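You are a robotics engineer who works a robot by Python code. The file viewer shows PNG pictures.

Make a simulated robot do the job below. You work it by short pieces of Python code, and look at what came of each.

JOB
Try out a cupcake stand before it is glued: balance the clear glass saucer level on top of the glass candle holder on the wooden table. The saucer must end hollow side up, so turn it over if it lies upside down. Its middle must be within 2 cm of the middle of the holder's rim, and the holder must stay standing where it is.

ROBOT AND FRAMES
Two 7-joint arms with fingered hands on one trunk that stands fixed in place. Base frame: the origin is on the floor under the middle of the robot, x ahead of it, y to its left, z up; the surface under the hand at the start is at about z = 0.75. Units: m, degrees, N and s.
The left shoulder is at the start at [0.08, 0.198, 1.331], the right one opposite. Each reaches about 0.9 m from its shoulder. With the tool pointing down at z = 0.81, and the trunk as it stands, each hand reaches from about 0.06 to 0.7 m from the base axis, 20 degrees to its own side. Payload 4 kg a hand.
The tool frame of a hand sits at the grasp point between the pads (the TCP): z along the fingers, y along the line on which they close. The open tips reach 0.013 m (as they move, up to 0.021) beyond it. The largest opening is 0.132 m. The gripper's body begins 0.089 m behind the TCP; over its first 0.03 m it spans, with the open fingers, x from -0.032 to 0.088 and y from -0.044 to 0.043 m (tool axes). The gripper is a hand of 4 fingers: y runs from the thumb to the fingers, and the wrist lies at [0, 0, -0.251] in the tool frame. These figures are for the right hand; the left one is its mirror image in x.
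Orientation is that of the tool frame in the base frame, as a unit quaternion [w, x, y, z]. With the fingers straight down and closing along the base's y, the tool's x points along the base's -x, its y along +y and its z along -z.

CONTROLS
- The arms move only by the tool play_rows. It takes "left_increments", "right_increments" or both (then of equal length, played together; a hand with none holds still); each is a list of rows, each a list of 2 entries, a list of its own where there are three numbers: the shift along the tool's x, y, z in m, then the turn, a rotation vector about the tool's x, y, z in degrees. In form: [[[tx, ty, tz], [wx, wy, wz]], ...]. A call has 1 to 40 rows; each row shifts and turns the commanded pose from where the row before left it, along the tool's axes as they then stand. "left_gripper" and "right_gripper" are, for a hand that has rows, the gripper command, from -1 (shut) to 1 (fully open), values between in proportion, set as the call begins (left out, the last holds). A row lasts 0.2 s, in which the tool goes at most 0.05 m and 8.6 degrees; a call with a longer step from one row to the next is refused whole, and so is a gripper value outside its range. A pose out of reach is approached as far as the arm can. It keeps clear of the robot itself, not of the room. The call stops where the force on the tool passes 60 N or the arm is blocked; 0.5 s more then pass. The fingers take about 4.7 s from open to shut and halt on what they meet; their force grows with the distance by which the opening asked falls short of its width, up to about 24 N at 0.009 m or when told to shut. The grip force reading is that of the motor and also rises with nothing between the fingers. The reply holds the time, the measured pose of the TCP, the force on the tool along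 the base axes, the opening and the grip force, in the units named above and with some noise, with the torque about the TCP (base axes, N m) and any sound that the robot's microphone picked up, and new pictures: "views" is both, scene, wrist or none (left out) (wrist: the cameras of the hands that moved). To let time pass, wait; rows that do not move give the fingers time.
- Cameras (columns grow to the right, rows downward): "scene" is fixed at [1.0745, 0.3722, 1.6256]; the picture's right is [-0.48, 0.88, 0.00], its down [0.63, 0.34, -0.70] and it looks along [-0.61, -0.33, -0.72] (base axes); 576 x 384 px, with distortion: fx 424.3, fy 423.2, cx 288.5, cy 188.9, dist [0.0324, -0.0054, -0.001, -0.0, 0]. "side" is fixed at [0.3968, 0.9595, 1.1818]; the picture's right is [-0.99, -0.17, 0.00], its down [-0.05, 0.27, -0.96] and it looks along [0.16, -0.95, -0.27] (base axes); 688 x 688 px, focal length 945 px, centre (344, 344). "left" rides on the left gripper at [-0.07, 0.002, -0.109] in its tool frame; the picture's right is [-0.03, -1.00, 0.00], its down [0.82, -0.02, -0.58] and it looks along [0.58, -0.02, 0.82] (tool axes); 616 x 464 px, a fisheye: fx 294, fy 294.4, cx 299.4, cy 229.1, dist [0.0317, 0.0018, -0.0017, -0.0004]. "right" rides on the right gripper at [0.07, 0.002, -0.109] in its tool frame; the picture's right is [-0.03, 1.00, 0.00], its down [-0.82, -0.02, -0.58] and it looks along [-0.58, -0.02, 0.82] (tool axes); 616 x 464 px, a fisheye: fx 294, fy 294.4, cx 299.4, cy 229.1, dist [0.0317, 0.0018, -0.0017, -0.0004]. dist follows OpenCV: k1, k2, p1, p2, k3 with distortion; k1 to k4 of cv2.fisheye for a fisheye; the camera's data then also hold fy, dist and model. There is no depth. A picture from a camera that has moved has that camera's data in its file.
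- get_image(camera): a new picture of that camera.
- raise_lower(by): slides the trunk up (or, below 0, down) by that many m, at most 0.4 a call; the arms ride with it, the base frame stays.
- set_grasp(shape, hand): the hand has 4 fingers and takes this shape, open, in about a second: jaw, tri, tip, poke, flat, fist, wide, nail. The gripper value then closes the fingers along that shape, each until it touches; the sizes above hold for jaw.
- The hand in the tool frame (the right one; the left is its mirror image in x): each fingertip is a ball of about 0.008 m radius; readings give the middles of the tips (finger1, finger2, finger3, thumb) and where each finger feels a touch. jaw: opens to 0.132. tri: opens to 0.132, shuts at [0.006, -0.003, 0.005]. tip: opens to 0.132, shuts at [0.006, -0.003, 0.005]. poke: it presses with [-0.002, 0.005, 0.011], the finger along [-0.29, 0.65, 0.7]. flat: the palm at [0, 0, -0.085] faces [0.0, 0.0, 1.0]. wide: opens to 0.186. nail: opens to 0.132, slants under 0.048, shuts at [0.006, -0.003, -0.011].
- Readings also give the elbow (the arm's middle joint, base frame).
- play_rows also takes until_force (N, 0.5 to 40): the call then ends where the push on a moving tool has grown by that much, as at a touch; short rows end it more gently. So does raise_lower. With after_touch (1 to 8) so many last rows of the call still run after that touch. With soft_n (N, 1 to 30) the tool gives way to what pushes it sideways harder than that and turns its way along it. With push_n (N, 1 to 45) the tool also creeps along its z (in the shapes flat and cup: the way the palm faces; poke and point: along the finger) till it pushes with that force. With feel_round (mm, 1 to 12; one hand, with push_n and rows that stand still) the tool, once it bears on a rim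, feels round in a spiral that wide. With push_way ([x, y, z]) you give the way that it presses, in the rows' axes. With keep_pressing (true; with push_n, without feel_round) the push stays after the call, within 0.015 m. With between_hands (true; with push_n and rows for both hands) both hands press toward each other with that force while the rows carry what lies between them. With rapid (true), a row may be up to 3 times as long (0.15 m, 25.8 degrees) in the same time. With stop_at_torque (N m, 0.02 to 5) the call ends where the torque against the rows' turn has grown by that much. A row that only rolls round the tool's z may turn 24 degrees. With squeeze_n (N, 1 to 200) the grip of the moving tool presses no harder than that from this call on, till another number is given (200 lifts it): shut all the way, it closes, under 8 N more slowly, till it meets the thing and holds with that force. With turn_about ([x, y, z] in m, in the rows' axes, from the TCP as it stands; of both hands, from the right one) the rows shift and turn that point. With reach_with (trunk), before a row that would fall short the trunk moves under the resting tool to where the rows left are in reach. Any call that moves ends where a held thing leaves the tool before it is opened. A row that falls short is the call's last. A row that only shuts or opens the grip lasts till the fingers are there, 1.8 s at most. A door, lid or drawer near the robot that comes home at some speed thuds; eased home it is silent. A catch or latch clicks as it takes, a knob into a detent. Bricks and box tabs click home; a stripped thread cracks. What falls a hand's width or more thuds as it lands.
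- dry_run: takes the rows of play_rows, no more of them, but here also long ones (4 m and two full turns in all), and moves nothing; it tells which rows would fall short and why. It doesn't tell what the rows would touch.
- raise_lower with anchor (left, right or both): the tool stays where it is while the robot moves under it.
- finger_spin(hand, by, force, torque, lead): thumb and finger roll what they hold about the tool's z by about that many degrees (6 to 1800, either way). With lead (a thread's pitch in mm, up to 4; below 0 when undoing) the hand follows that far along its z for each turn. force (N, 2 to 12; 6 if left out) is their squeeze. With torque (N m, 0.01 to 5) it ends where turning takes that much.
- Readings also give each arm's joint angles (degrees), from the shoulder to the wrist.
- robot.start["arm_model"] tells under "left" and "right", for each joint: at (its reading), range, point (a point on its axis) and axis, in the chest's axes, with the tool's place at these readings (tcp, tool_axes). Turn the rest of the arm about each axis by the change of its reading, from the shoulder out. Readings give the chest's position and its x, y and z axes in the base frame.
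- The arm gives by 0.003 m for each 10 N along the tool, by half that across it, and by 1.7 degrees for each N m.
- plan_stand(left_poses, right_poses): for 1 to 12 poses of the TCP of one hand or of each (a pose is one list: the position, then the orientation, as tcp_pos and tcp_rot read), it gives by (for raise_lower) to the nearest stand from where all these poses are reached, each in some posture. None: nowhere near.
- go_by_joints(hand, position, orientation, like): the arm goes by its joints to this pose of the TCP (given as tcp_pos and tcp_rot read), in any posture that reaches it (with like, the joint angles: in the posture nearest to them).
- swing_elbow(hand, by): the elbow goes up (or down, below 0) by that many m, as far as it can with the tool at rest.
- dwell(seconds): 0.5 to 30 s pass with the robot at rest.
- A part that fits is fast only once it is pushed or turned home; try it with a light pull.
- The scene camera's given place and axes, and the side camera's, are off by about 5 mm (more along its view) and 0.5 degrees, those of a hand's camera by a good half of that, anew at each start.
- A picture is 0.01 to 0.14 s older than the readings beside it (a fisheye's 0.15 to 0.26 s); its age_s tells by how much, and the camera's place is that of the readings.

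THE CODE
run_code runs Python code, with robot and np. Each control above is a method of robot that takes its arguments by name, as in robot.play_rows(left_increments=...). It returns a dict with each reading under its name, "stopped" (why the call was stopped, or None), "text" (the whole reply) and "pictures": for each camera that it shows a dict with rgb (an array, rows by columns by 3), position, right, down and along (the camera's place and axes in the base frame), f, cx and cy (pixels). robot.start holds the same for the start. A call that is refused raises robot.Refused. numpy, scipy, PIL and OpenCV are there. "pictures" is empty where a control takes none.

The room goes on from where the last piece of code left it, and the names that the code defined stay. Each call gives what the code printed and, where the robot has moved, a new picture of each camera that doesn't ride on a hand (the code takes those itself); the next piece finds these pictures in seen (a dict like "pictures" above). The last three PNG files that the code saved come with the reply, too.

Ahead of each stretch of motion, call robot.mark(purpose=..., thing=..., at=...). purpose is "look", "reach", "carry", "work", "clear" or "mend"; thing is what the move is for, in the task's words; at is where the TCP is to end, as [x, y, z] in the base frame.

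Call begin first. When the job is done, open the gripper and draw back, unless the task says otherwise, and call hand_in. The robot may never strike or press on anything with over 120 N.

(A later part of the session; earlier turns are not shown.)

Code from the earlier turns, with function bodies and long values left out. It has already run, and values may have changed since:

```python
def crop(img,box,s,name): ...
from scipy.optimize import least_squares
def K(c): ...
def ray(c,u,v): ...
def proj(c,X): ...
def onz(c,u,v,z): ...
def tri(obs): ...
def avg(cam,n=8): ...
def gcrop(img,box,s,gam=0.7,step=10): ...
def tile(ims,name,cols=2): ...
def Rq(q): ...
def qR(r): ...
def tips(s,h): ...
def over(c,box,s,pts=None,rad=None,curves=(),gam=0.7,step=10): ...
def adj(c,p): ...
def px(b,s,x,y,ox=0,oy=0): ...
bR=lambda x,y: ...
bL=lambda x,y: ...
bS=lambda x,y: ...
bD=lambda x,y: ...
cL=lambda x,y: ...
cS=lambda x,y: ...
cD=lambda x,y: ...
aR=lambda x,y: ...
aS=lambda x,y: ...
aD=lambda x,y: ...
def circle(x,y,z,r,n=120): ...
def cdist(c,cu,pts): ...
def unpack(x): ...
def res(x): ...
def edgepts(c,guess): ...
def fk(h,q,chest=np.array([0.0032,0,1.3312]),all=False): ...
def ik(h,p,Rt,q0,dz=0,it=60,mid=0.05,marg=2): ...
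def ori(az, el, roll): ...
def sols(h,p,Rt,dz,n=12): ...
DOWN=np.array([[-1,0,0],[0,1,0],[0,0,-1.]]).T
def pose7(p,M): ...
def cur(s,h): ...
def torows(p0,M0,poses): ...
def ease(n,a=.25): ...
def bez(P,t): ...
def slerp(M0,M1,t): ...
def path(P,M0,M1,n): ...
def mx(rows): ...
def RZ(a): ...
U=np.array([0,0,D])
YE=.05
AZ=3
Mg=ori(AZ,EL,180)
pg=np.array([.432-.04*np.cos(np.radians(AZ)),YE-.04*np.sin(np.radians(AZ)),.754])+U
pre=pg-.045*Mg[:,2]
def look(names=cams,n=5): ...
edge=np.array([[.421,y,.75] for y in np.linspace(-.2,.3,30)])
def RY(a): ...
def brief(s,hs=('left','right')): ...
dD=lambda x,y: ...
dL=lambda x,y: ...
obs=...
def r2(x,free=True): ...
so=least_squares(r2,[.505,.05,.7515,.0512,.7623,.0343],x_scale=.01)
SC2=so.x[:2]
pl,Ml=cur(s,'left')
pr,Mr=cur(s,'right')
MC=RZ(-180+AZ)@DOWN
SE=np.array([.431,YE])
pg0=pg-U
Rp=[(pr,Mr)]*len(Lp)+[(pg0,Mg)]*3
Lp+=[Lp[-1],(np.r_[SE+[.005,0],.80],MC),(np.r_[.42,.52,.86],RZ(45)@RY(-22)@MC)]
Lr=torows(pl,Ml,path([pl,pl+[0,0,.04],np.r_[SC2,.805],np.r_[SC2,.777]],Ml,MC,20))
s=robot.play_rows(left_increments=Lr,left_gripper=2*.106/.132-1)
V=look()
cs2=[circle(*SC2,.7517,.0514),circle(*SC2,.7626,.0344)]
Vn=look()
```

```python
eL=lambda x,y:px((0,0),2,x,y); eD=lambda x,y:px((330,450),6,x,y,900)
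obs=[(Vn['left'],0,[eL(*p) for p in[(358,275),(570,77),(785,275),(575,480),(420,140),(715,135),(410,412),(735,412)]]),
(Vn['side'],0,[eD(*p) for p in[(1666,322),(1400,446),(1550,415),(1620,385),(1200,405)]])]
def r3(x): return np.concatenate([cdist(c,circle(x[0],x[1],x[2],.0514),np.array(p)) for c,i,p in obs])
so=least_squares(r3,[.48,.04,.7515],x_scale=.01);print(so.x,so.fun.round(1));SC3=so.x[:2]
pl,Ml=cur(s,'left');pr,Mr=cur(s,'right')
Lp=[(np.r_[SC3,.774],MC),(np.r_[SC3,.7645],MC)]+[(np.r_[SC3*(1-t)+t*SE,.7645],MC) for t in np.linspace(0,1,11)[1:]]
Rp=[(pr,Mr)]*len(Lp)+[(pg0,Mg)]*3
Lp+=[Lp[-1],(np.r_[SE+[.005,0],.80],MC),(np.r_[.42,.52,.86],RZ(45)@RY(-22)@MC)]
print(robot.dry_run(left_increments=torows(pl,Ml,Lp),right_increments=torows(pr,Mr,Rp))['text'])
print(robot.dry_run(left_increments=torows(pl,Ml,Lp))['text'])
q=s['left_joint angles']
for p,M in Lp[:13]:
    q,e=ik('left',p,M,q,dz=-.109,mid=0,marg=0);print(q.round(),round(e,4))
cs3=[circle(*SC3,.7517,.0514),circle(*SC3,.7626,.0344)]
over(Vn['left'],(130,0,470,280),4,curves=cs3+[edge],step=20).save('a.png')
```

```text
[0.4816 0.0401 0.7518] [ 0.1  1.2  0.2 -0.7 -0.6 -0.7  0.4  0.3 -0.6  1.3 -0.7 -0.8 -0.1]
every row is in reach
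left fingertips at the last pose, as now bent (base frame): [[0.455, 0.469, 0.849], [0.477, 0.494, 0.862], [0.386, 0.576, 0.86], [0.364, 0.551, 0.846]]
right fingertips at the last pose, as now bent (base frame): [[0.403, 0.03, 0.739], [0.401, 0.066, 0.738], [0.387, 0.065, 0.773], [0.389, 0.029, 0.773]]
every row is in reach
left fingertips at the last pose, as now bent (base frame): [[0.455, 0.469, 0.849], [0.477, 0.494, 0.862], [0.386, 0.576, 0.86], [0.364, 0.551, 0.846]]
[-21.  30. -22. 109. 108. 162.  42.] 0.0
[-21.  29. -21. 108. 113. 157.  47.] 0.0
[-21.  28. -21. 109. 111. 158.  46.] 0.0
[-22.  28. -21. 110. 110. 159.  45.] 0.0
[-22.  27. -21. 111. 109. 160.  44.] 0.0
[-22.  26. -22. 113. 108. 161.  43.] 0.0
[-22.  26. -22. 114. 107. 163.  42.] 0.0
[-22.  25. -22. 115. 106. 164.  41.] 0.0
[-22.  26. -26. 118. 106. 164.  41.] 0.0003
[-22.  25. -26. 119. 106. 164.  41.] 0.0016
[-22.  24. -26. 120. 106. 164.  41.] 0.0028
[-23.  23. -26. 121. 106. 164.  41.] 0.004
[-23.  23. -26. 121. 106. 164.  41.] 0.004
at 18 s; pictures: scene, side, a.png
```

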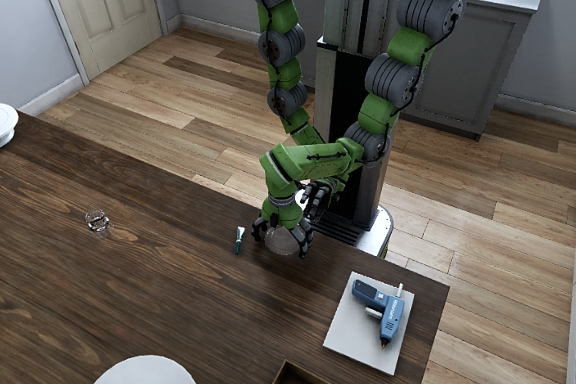

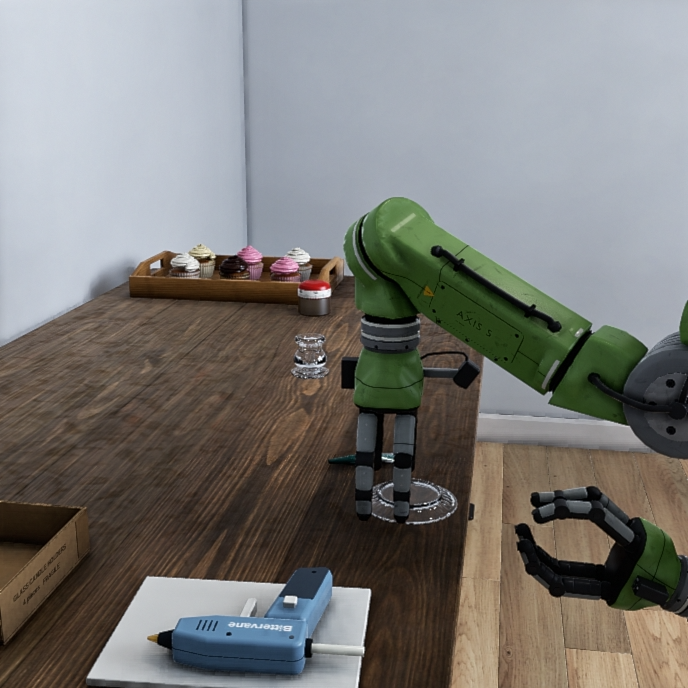

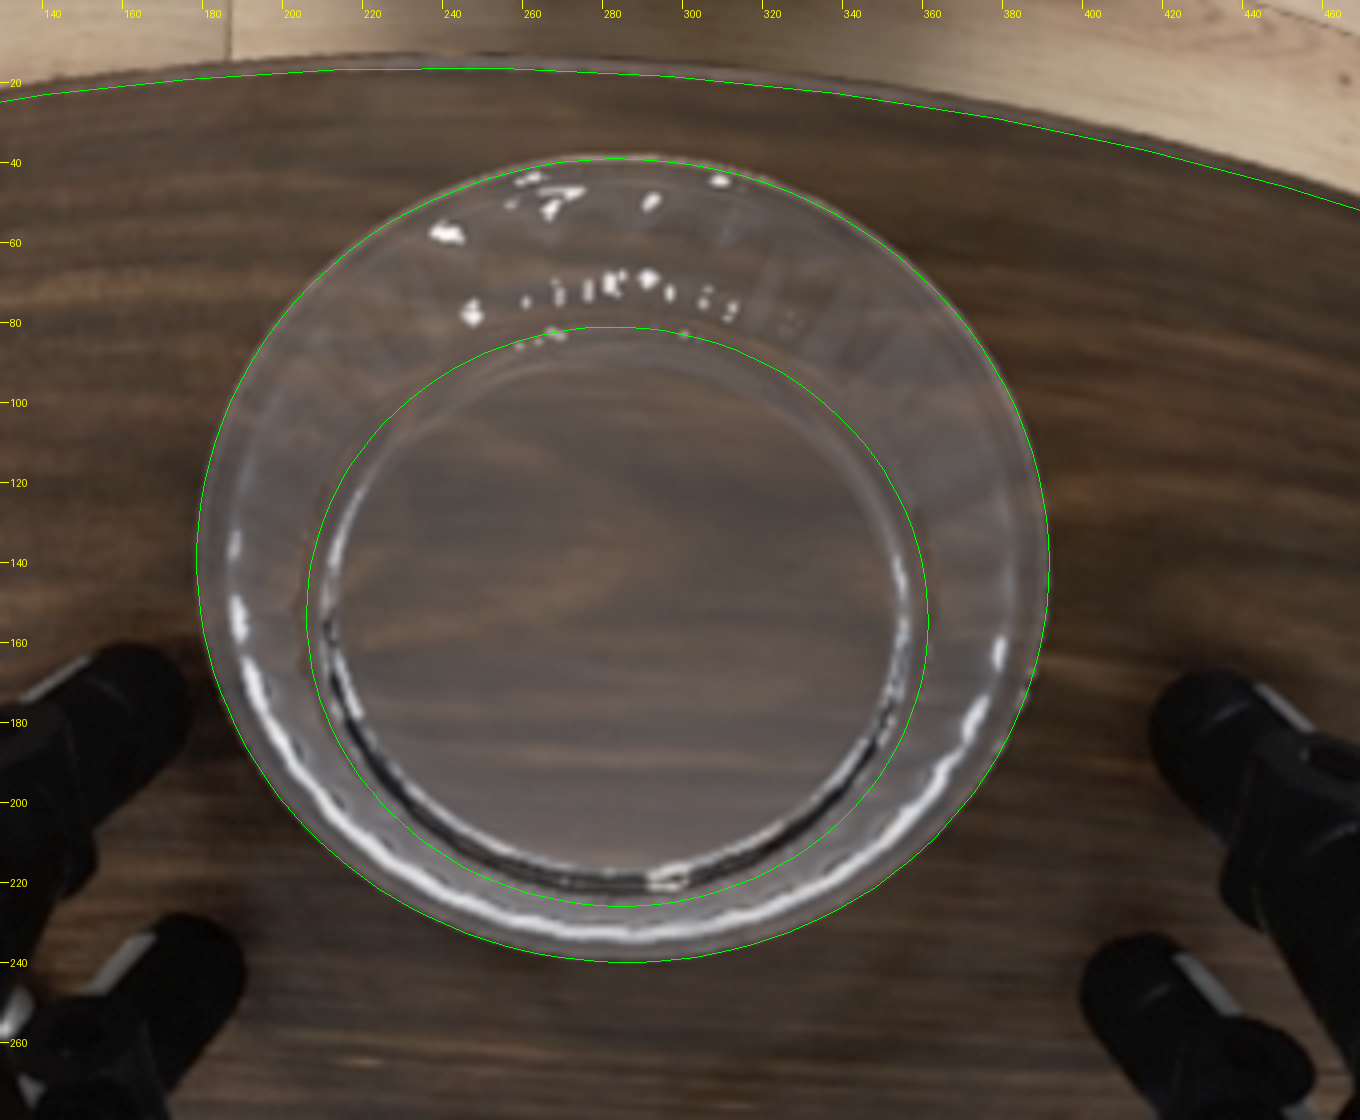

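```python
robot.mark(purpose='reach',thing='clear glass saucer',at=[*map(float,SC3),.765])
s=robot.play_rows(left_increments=torows(pl,Ml,path([pl,np.r_[SC3,.776],np.r_[SC3,.769]],Ml,MC,5)))
print(s['left_tcp_pos'],s['left_force'],s['chest position'])
pl,Ml=cur(s,'left')
s=robot.play_rows(left_increments=[[[0,0,.001],[0,0,0]]]*7,until_force=2)
print(s['text'].split('right_tcp_pos')[0],s['stopped'])
Vl=look(['left'],2)
over(Vl['left'],(130,20,470,300),3,tips(s,'left'),.008,curves=cs3+[edge],step=20).save('d.png')
```

```text
[0.4805, 0.0403, 0.7696] [0.1, 0.7, 0.8] [0.0021, 0.0001, 1.2224]
t: 21.5
left_tcp_pos: [0.481, 0.0406, 0.763]
left_tcp_rot: [0.002, 1.0, 0.027, 0.003]
left_force: [-0.7, -0.5, 1.1]
left_ft_torque: [-0.05, 0.04, -0.01]
left_grip_width: 0.106
left_gripper_force: 0.2
left_shape: jaw
left_fingertips: [[-0.0181, 0.0612, 0.0053], [0.0184, 0.0613, 0.0056], [0.0183, -0.0615, 0.0048], [-0.0181, -0.0606, 0.0054]]
left_touch: [[-0.0197, 0.064, 0.0142], -, -, -]
left_joint angles: [-21.4, 28.3, -20.4, 108.1, 113.4, 155.8, 47.7]
left_elbow: [0.2071, 0.148, 0.9133]
 stopped in row 7 (left hand): the force on the tool changed by as much as was asked; the commanded pose now lies on the row's line, as far along as the tool got
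at 22 s; pictures: scene, side, d.png
```

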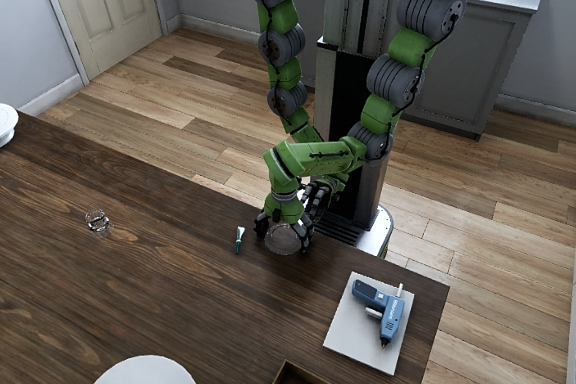

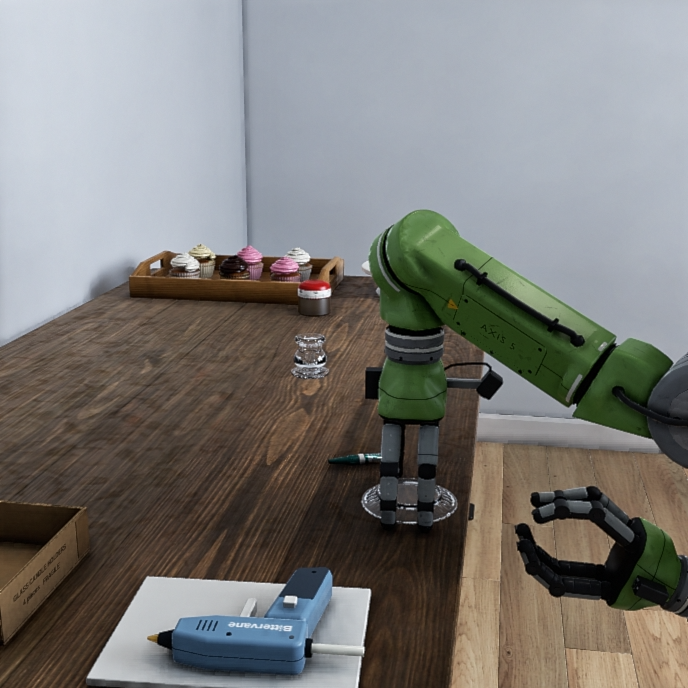

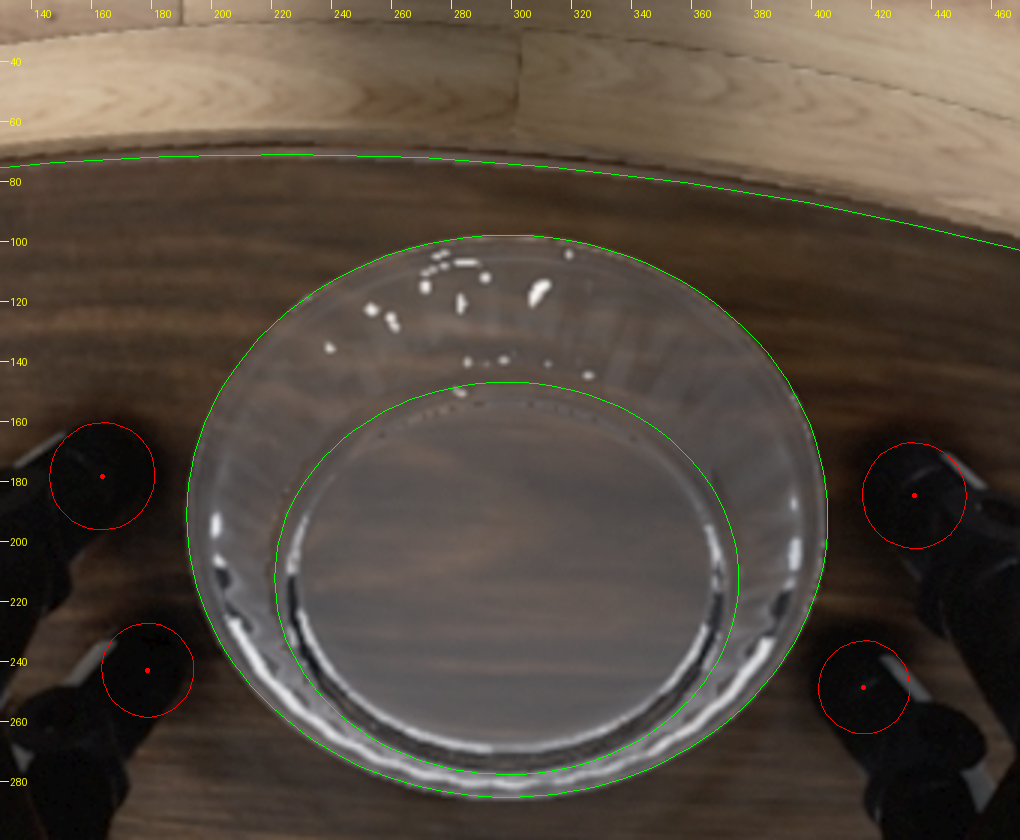

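```python
Z=[[0,0,0],[0,0,0]]
s=robot.play_rows(left_increments=[[[0,0,-.0003],[0,0,0]]]+[Z]*4,left_gripper=2*.082/.132-1,squeeze_n=4)
print(s['text'].split('right_tcp_pos')[0],s['stopped'])
Vl=look(['left','side'],3)
tile([over(Vl['left'],(130,20,470,300),3,tips(s,'left'),.008,curves=cs3+[edge],step=20),over(Vl['side'],(340,450,480,550),6,curves=cs3)],'e.png')
```

```text
t: 23.4
left_tcp_pos: [0.4816, 0.0405, 0.7662]
left_tcp_rot: [0.004, 1.0, 0.026, 0.004]
left_force: [-0.3, 0.2, 6.2]
left_mean force: [-0.4, -0.21, 5.21]
left_ft_torque: [-0.03, -0.01, -0.02]
left_grip_width: 0.0787
left_gripper_force: 0.7
left_shape: jaw
left_fingertips: [[-0.0184, 0.0461, 0.0051], [0.0176, 0.0459, 0.005], [0.0177, -0.047, 0.0052], [-0.0181, -0.0511, 0.0046]]
left_touch: [[-0.0183, 0.0438, 0.0105], [0.0178, 0.0421, 0.0113], [0.0178, -0.0448, 0.0112], [-0.017, -0.0482, 0.0117]]
left_joint angles: [-21.4, 28.5, -20.4, 108.3, 112.8, 156.3, 47.2]
left_elbow: [0.2084, 0.1473, 0.9145]
 None
at 23 s; pictures: scene, side
```

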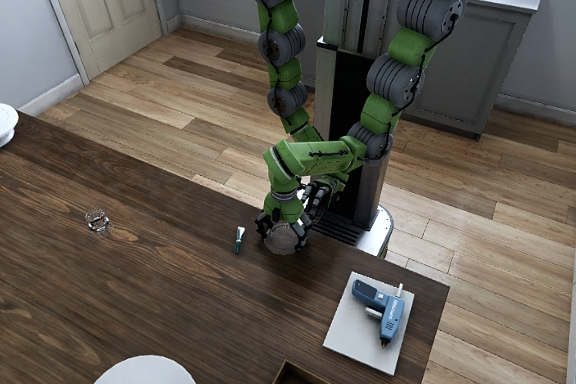

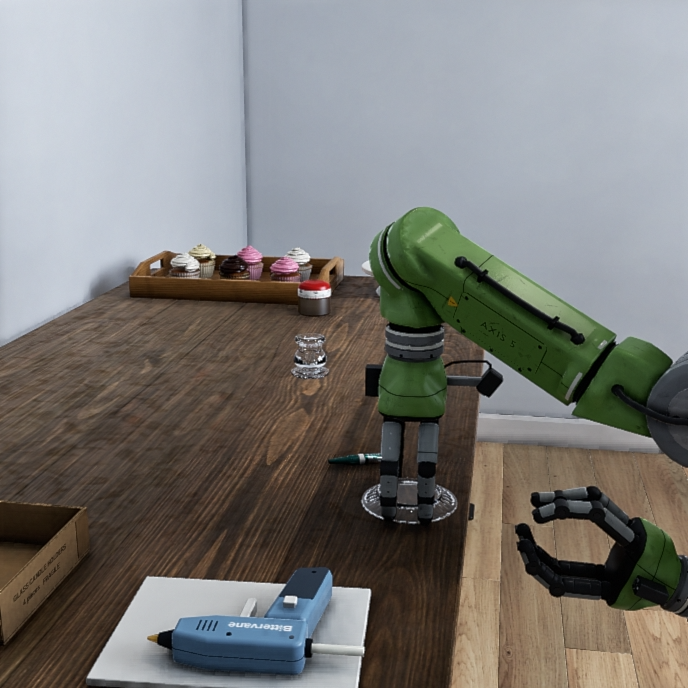

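```python
pl,Ml=cur(s,'left');SE=np.array([.4315,.047])
robot.mark(purpose='work',thing='clear glass saucer',at=[*map(float,SE),.766])
s=robot.play_rows(left_increments=torows(pl,Ml,path([pl,np.r_[SE,pl[2]]],Ml,Ml,12)),push_n=4)
print(s['text'],s['stopped'])
V=look();V4=V;s4=s
cs4=[circle(*SE,.7512,.0514),circle(*SE,.762,.0344)]
over(V['left'],(130,0,470,300),4,np.r_[tips(s,'left'),tips(s,'right')],.008,curves=cs4+[edge],step=20).save('p4a.png')
over(V['side'],(390,440,590,570),6,curves=cs4+[edge]).save('p4b.png')
over(V['right'],(200,0,420,280),4,tips(s,'right'),.008,curves=cs4+[edge],step=20).save('p4c.png')
```

```text
t: 25.0
left_tcp_pos: [0.4674, 0.0422, 0.7657]
left_tcp_rot: [0.003, 1.0, 0.026, 0.004]
left_force: [-2.1, 0.3, 0.9]
left_ft_torque: [0.04, 0.04, 0.05]
left_grip_width: 0.082
left_gripper_force: 0.0
left_shape: jaw
left_fingertips: [[-0.0177, 0.0492, 0.0052], [0.0185, 0.0485, 0.0049], [0.0178, -0.0494, 0.006], [-0.0176, -0.0493, 0.0051]]
left_touch: [-, -, [0.018, -0.0469, 0.0132], [-0.0173, -0.0464, 0.0128]]
left_joint angles: [-22.0, 26.3, -20.5, 111.8, 109.4, 159.9, 44.5]
left_elbow: [0.1976, 0.1492, 0.9108]
right_tcp_pos: [0.3493, 0.0456, 0.7387]
right_tcp_rot: [0.6, -0.413, 0.385, -0.567]
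right_force: [-0.4, 0.4, -0.2]
right_ft_torque: [0.02, -0.03, -0.02]
right_grip_width: 0.0224
right_gripper_force: 0.0
right_shape: jaw
right_fingertips: [[0.0182, 0.0181, 0.0046], [-0.0186, 0.0188, 0.0045], [-0.0181, -0.0195, 0.0054], [0.0186, -0.0193, 0.005]]
right_joint angles: [-81.5, 6.2, -12.0, 51.7, 26.1, 119.1, 94.4]
right_elbow: [0.0836, -0.1637, 0.884]
left joints allow a turn about the tool's z of: [210.0, -120.0]
trunk travel left (down, up): [-0.632, 0.208]
chest position: [0.0017, -0.0003, 1.2231]
chest axes: [[1.0, 0.0001, -0.0013], [-0.0001, 1.0, -0.0001], [0.0013, 0.0001, 1.0]]
stopped in row 6 (left hand): the held thing left the tool; the commanded pose is now the measured one stopped in row 6 (left hand): the held thing left the tool; the commanded pose is now the measured one
at 25 s; pictures: scene, side, p4a.png, p4b.png, p4c.png
```

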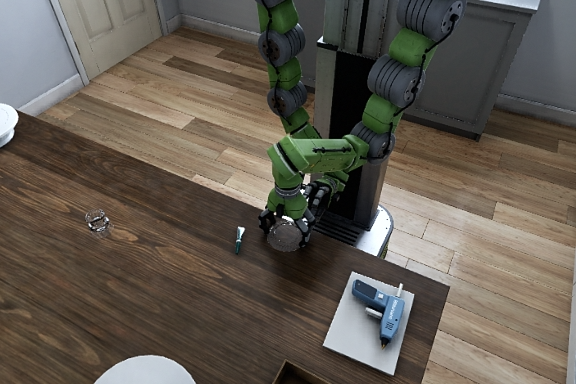

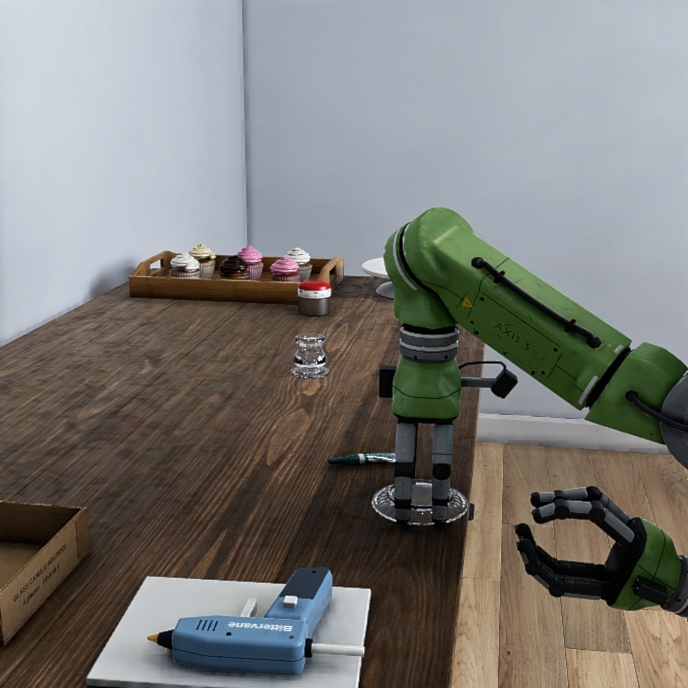

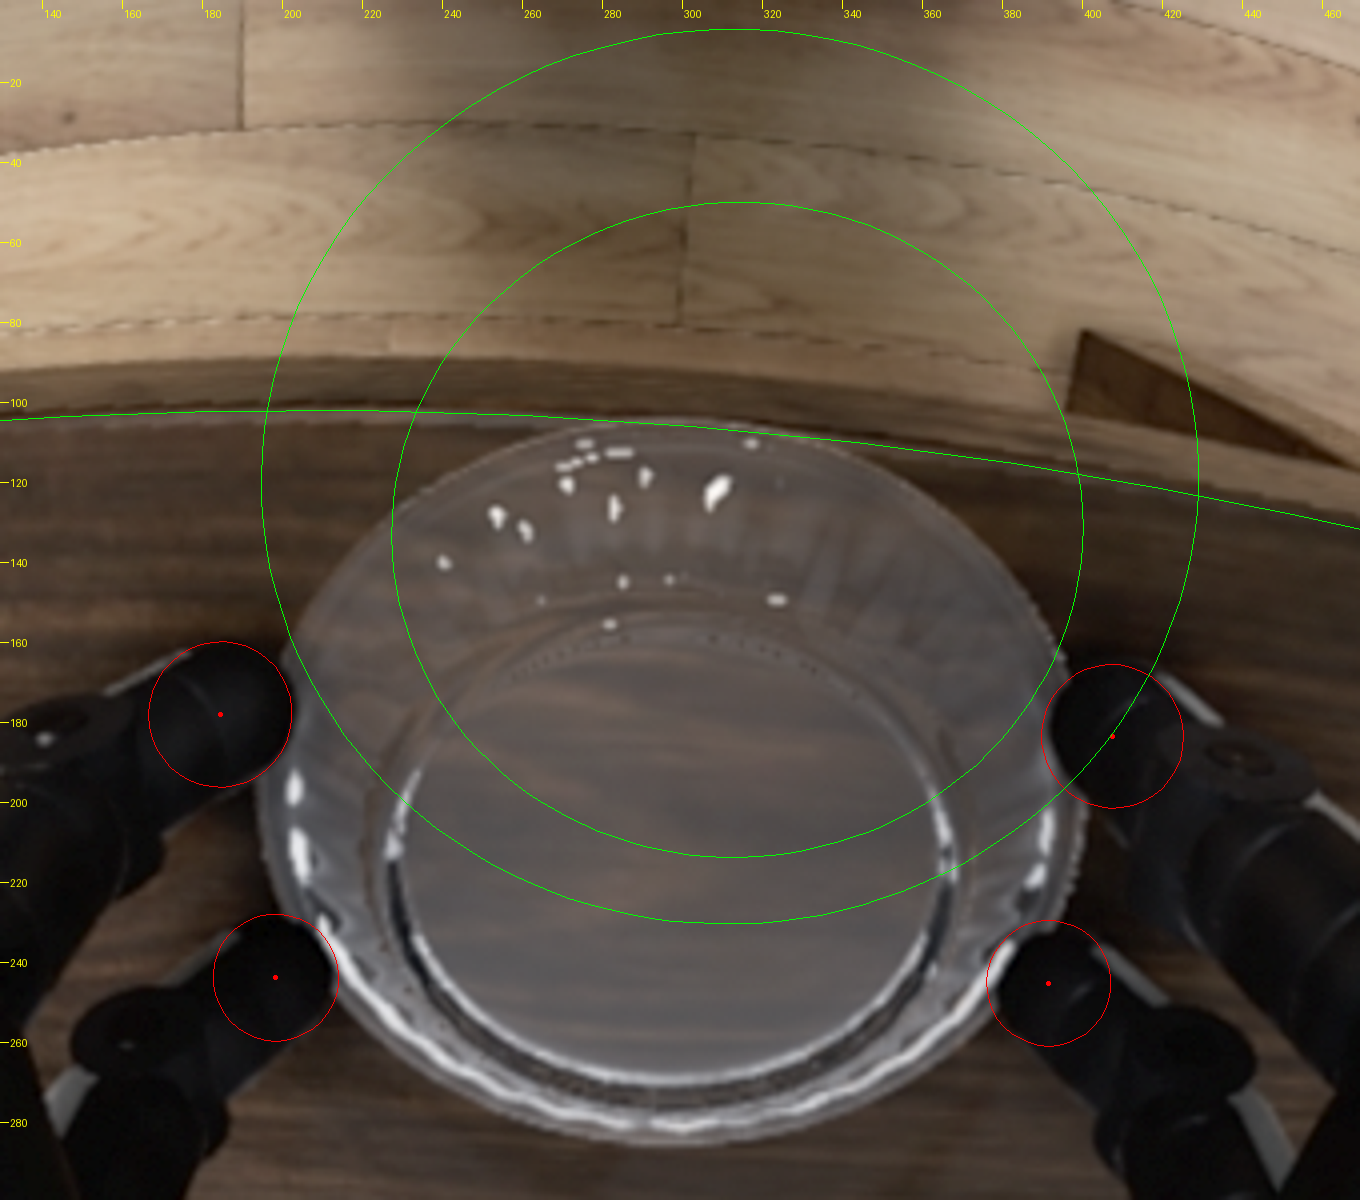

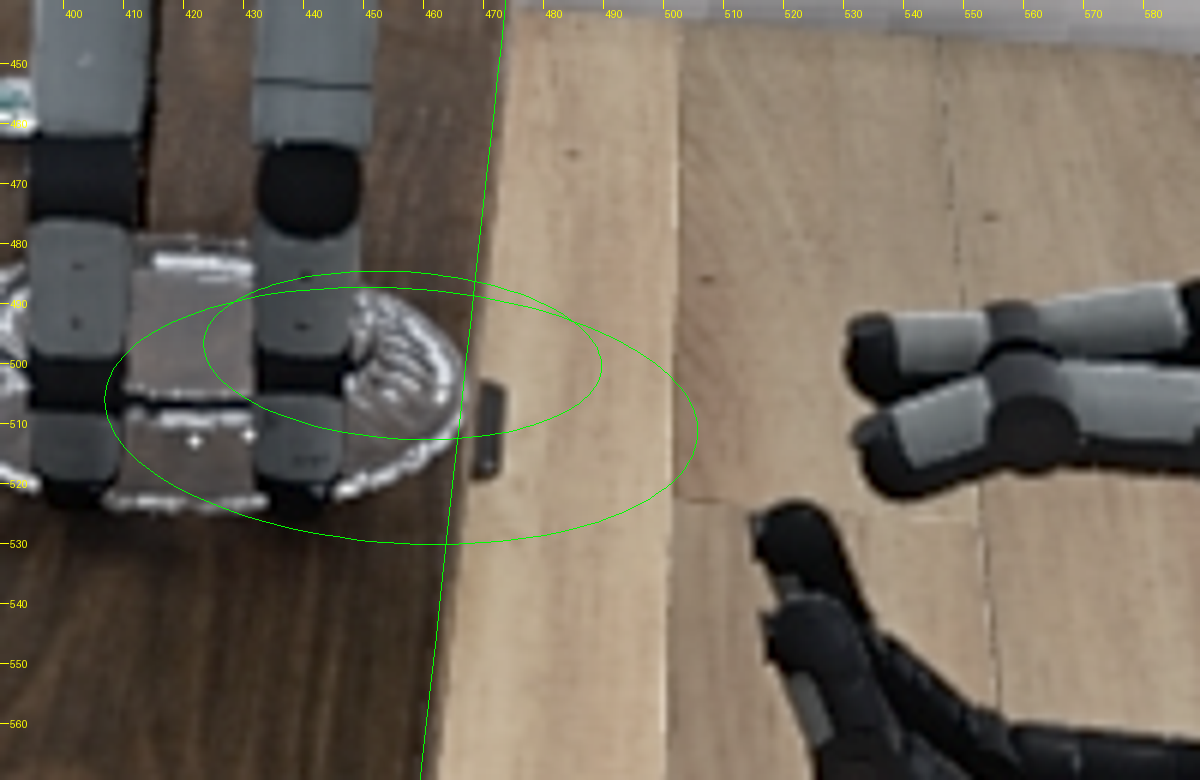

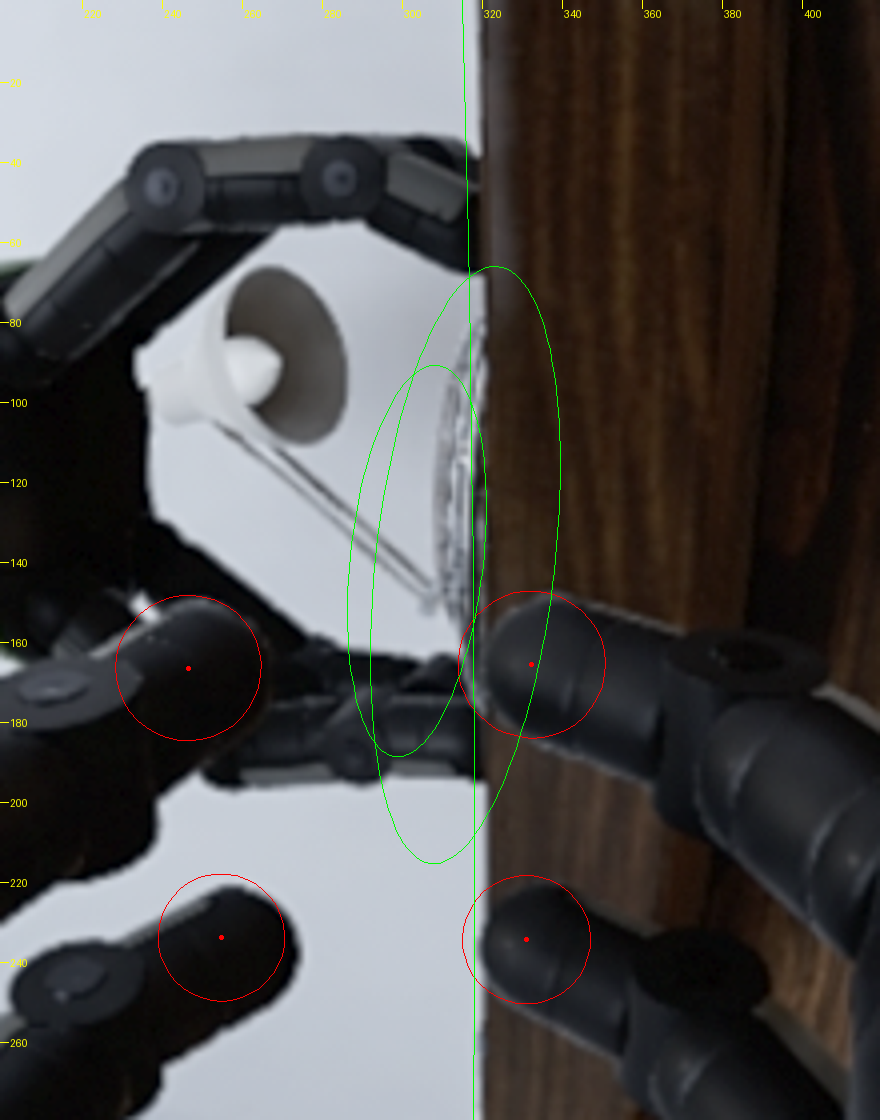

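```python
pl,Ml=cur(s,'left')
s=robot.play_rows(left_increments=torows(pl,Ml,path([pl,np.r_[.4305,.0465,pl[2]]],Ml,MC,10)),push_n=4)
print(s['text'],s['stopped'])
V=look();V4=V;s4=s
over(V['left'],(130,0,470,300),4,np.r_[tips(s,'left'),tips(s,'right')],.008,curves=cs4+[edge],step=20).save('p5a.png')
over(V['side'],(390,440,590,570),6,curves=cs4+[edge]).save('p5b.png')
over(V['right'],(200,0,420,280),4,tips(s,'right'),.008,curves=cs4+[edge],step=20).save('p5c.png')
```

```text
t: 26.9
left_tcp_pos: [0.4379, 0.0447, 0.7656]
left_tcp_rot: [0.004, 1.0, 0.027, 0.005]
left_force: [1.5, -0.7, 5.7]
left_ft_torque: [-0.01, -0.11, 0.0]
left_grip_width: 0.0821
left_gripper_force: 0.0
left_shape: jaw
left_fingertips: [[-0.0177, 0.0492, 0.0052], [0.0181, 0.0501, 0.0049], [0.019, -0.0493, 0.0055], [-0.0176, -0.0493, 0.0051]]
left_touch: [-, [0.0186, 0.048, 0.0108], [0.0176, -0.0473, 0.0105], -]
left_joint angles: [-23.1, 24.0, -25.3, 120.2, 104.7, 165.1, 40.8]
left_elbow: [0.1712, 0.1598, 0.8997]
left hand out of reach, approached as far as the arm can: row 8 (row 8: joint 3, 6 at its end (1 is at the shoulder); short by 0.001 m and 0.0 degrees)
right_tcp_pos: [0.3492, 0.0456, 0.7388]
right_tcp_rot: [0.6, -0.413, 0.385, -0.567]
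right_force: [1.3, 0.3, -0.2]
right_ft_torque: [0.02, 0.01, 0.04]
right_grip_width: 0.0224
right_gripper_force: 0.2
right_shape: jaw
right_fingertips: [[0.0182, 0.0181, 0.0046], [-0.0186, 0.0188, 0.0045], [-0.0181, -0.0195, 0.0054], [0.0186, -0.0193, 0.005]]
right_joint angles: [-81.5, 6.2, -12.0, 51.6, 26.1, 119.1, 94.5]
right_elbow: [0.0841, -0.1628, 0.8867]
left joints allow a turn about the tool's z of: [210.0, -130.0]
trunk travel left (down, up): [-0.632, 0.208]
chest position: [0.0014, -0.0003, 1.2231]
chest axes: [[1.0, 0.0, -0.001], [0.0, 1.0, -0.0001], [0.001, 0.0001, 1.0]] None
at 27 s; pictures: scene, side, p5a.png, p5b.png, p5c.png
```

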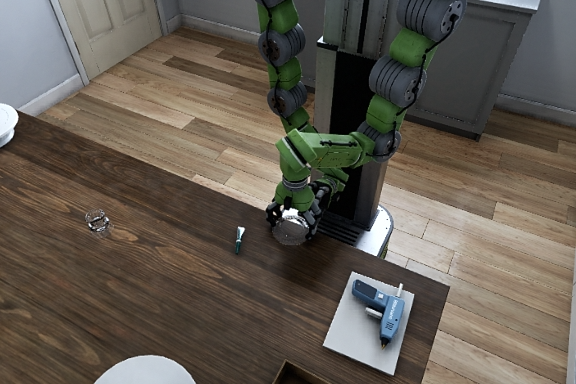

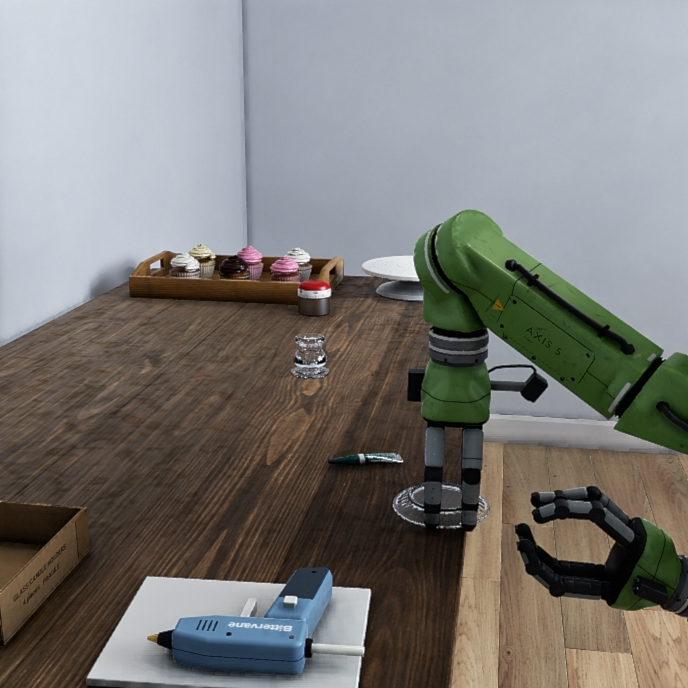

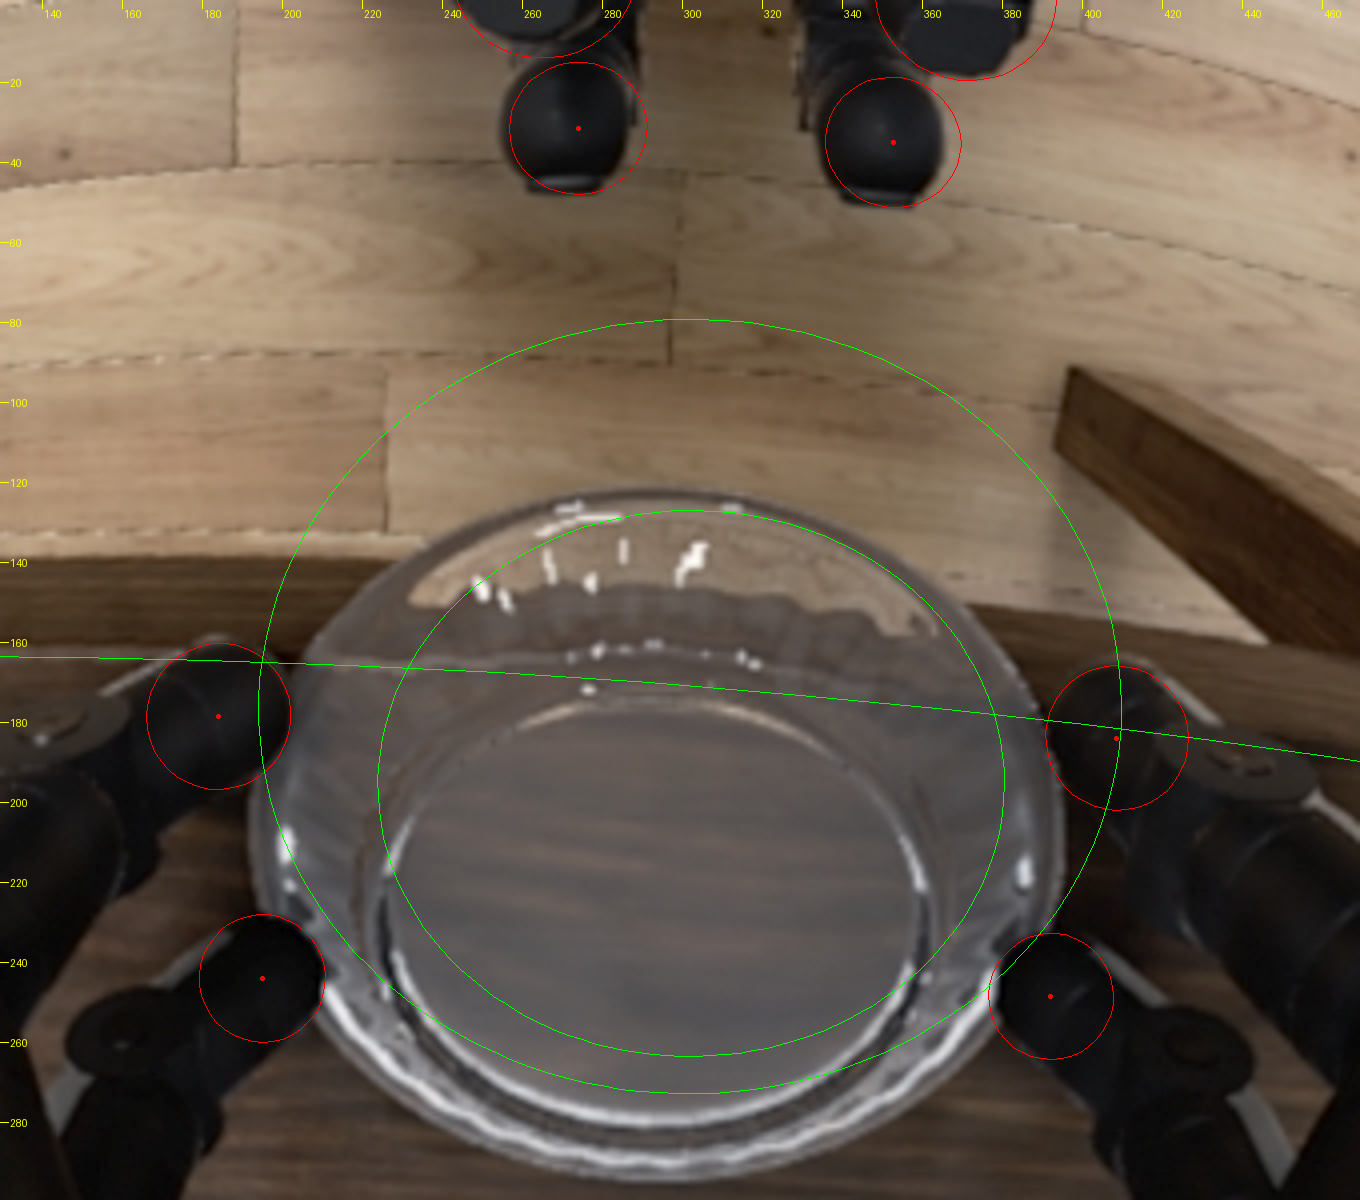

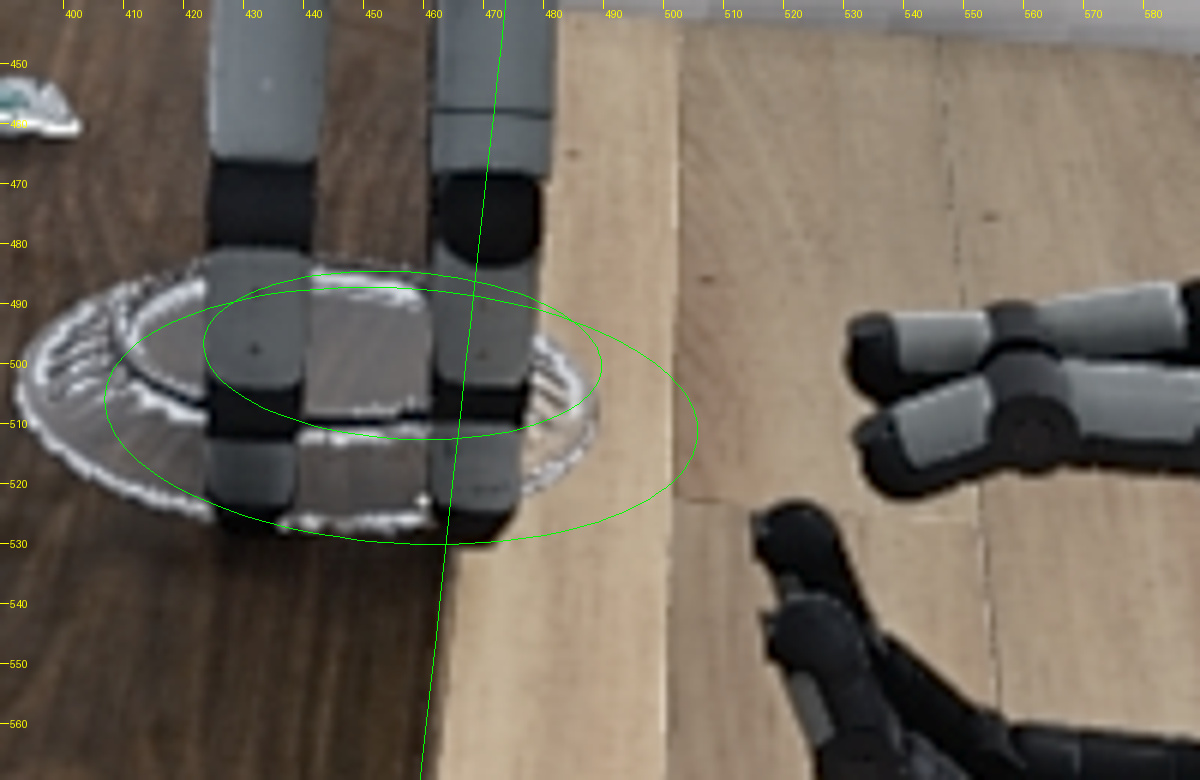

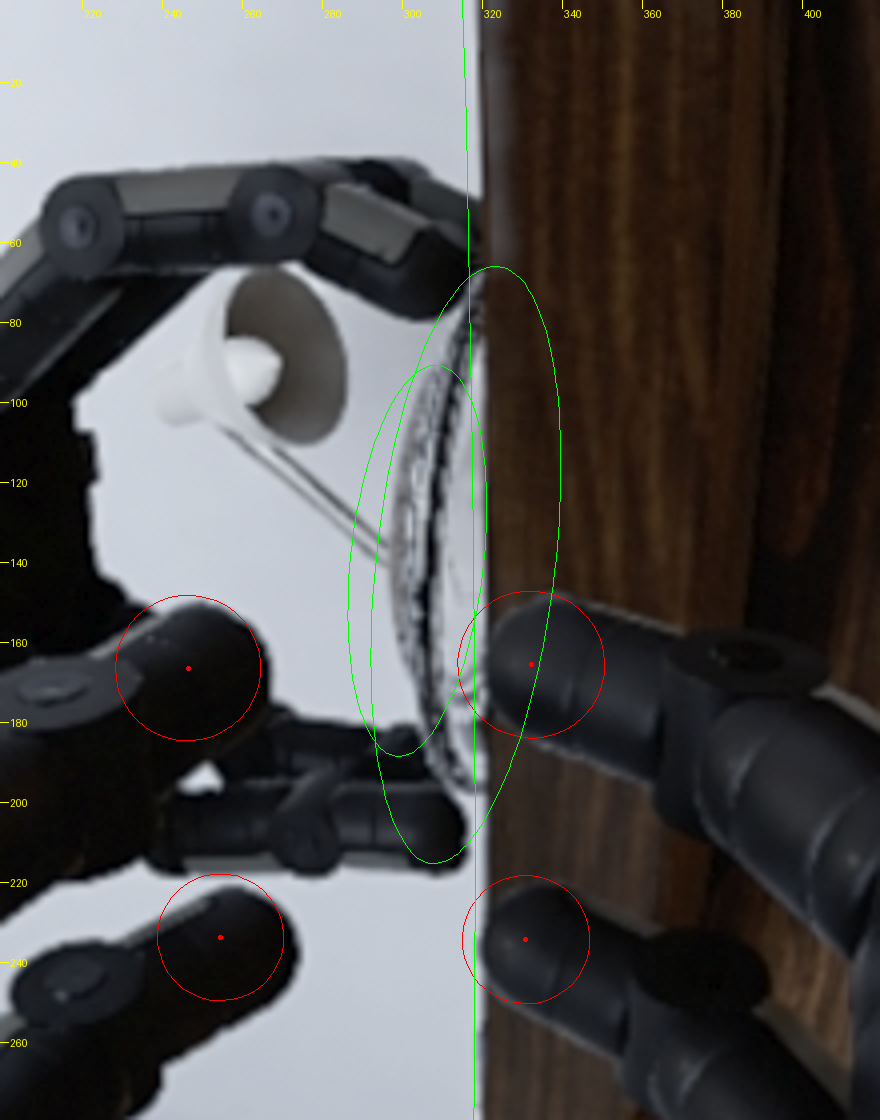

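```python
pl,Ml=cur(s,'left');MC2=RY(-2.5)@MC
Lr=torows(pl,Ml,path([pl,pl+[-.015,.001,-.001]],Ml,MC2,8))
print(robot.dry_run(left_increments=Lr)['text'])
s=robot.play_rows(left_increments=Lr,push_n=6)
print(s['text'].split('right_tcp_pos')[0],s['stopped'])
V=look();V4=V;s4=s
over(V['left'],(130,0,470,300),4,np.r_[tips(s,'left'),tips(s,'right')],.008,curves=[edge],step=20).save('p6a.png')
over(V['side'],(390,440,590,570),6,curves=cs4+[edge]).save('p6b.png')
over(V['right'],(200,0,420,280),4,tips(s,'right'),.008,curves=[edge],step=20).save('p6c.png')
```

```text
every row is in reach
left fingertips at the last pose, as now bent (base frame): [[0.406, -0.003, 0.757], [0.442, -0.002, 0.758], [0.437, 0.097, 0.759], [0.401, 0.095, 0.757]]
t: 29.1
left_tcp_pos: [0.4229, 0.0461, 0.7648]
left_tcp_rot: [-0.002, 0.999, 0.027, 0.019]
left_force: [1.6, 0.8, 4.5]
left_ft_torque: [-0.11, -0.16, 0.05]
left_grip_width: 0.0821
left_gripper_force: 0.0
left_shape: jaw
left_fingertips: [[-0.0177, 0.0492, 0.0052], [0.0175, 0.0496, 0.0047], [0.019, -0.0493, 0.0055], [-0.0176, -0.0493, 0.0051]]
left_touch: [-, [0.0182, 0.0466, 0.0109], [0.0184, -0.0466, 0.011], -]
left_joint angles: [-24.6, 20.7, -25.0, 124.1, 104.6, 163.7, 43.0]
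left_elbow: [0.155, 0.1652, 0.8976]
 None
at 29 s; pictures: scene, side, p6a.png, p6b.png, p6c.png
```

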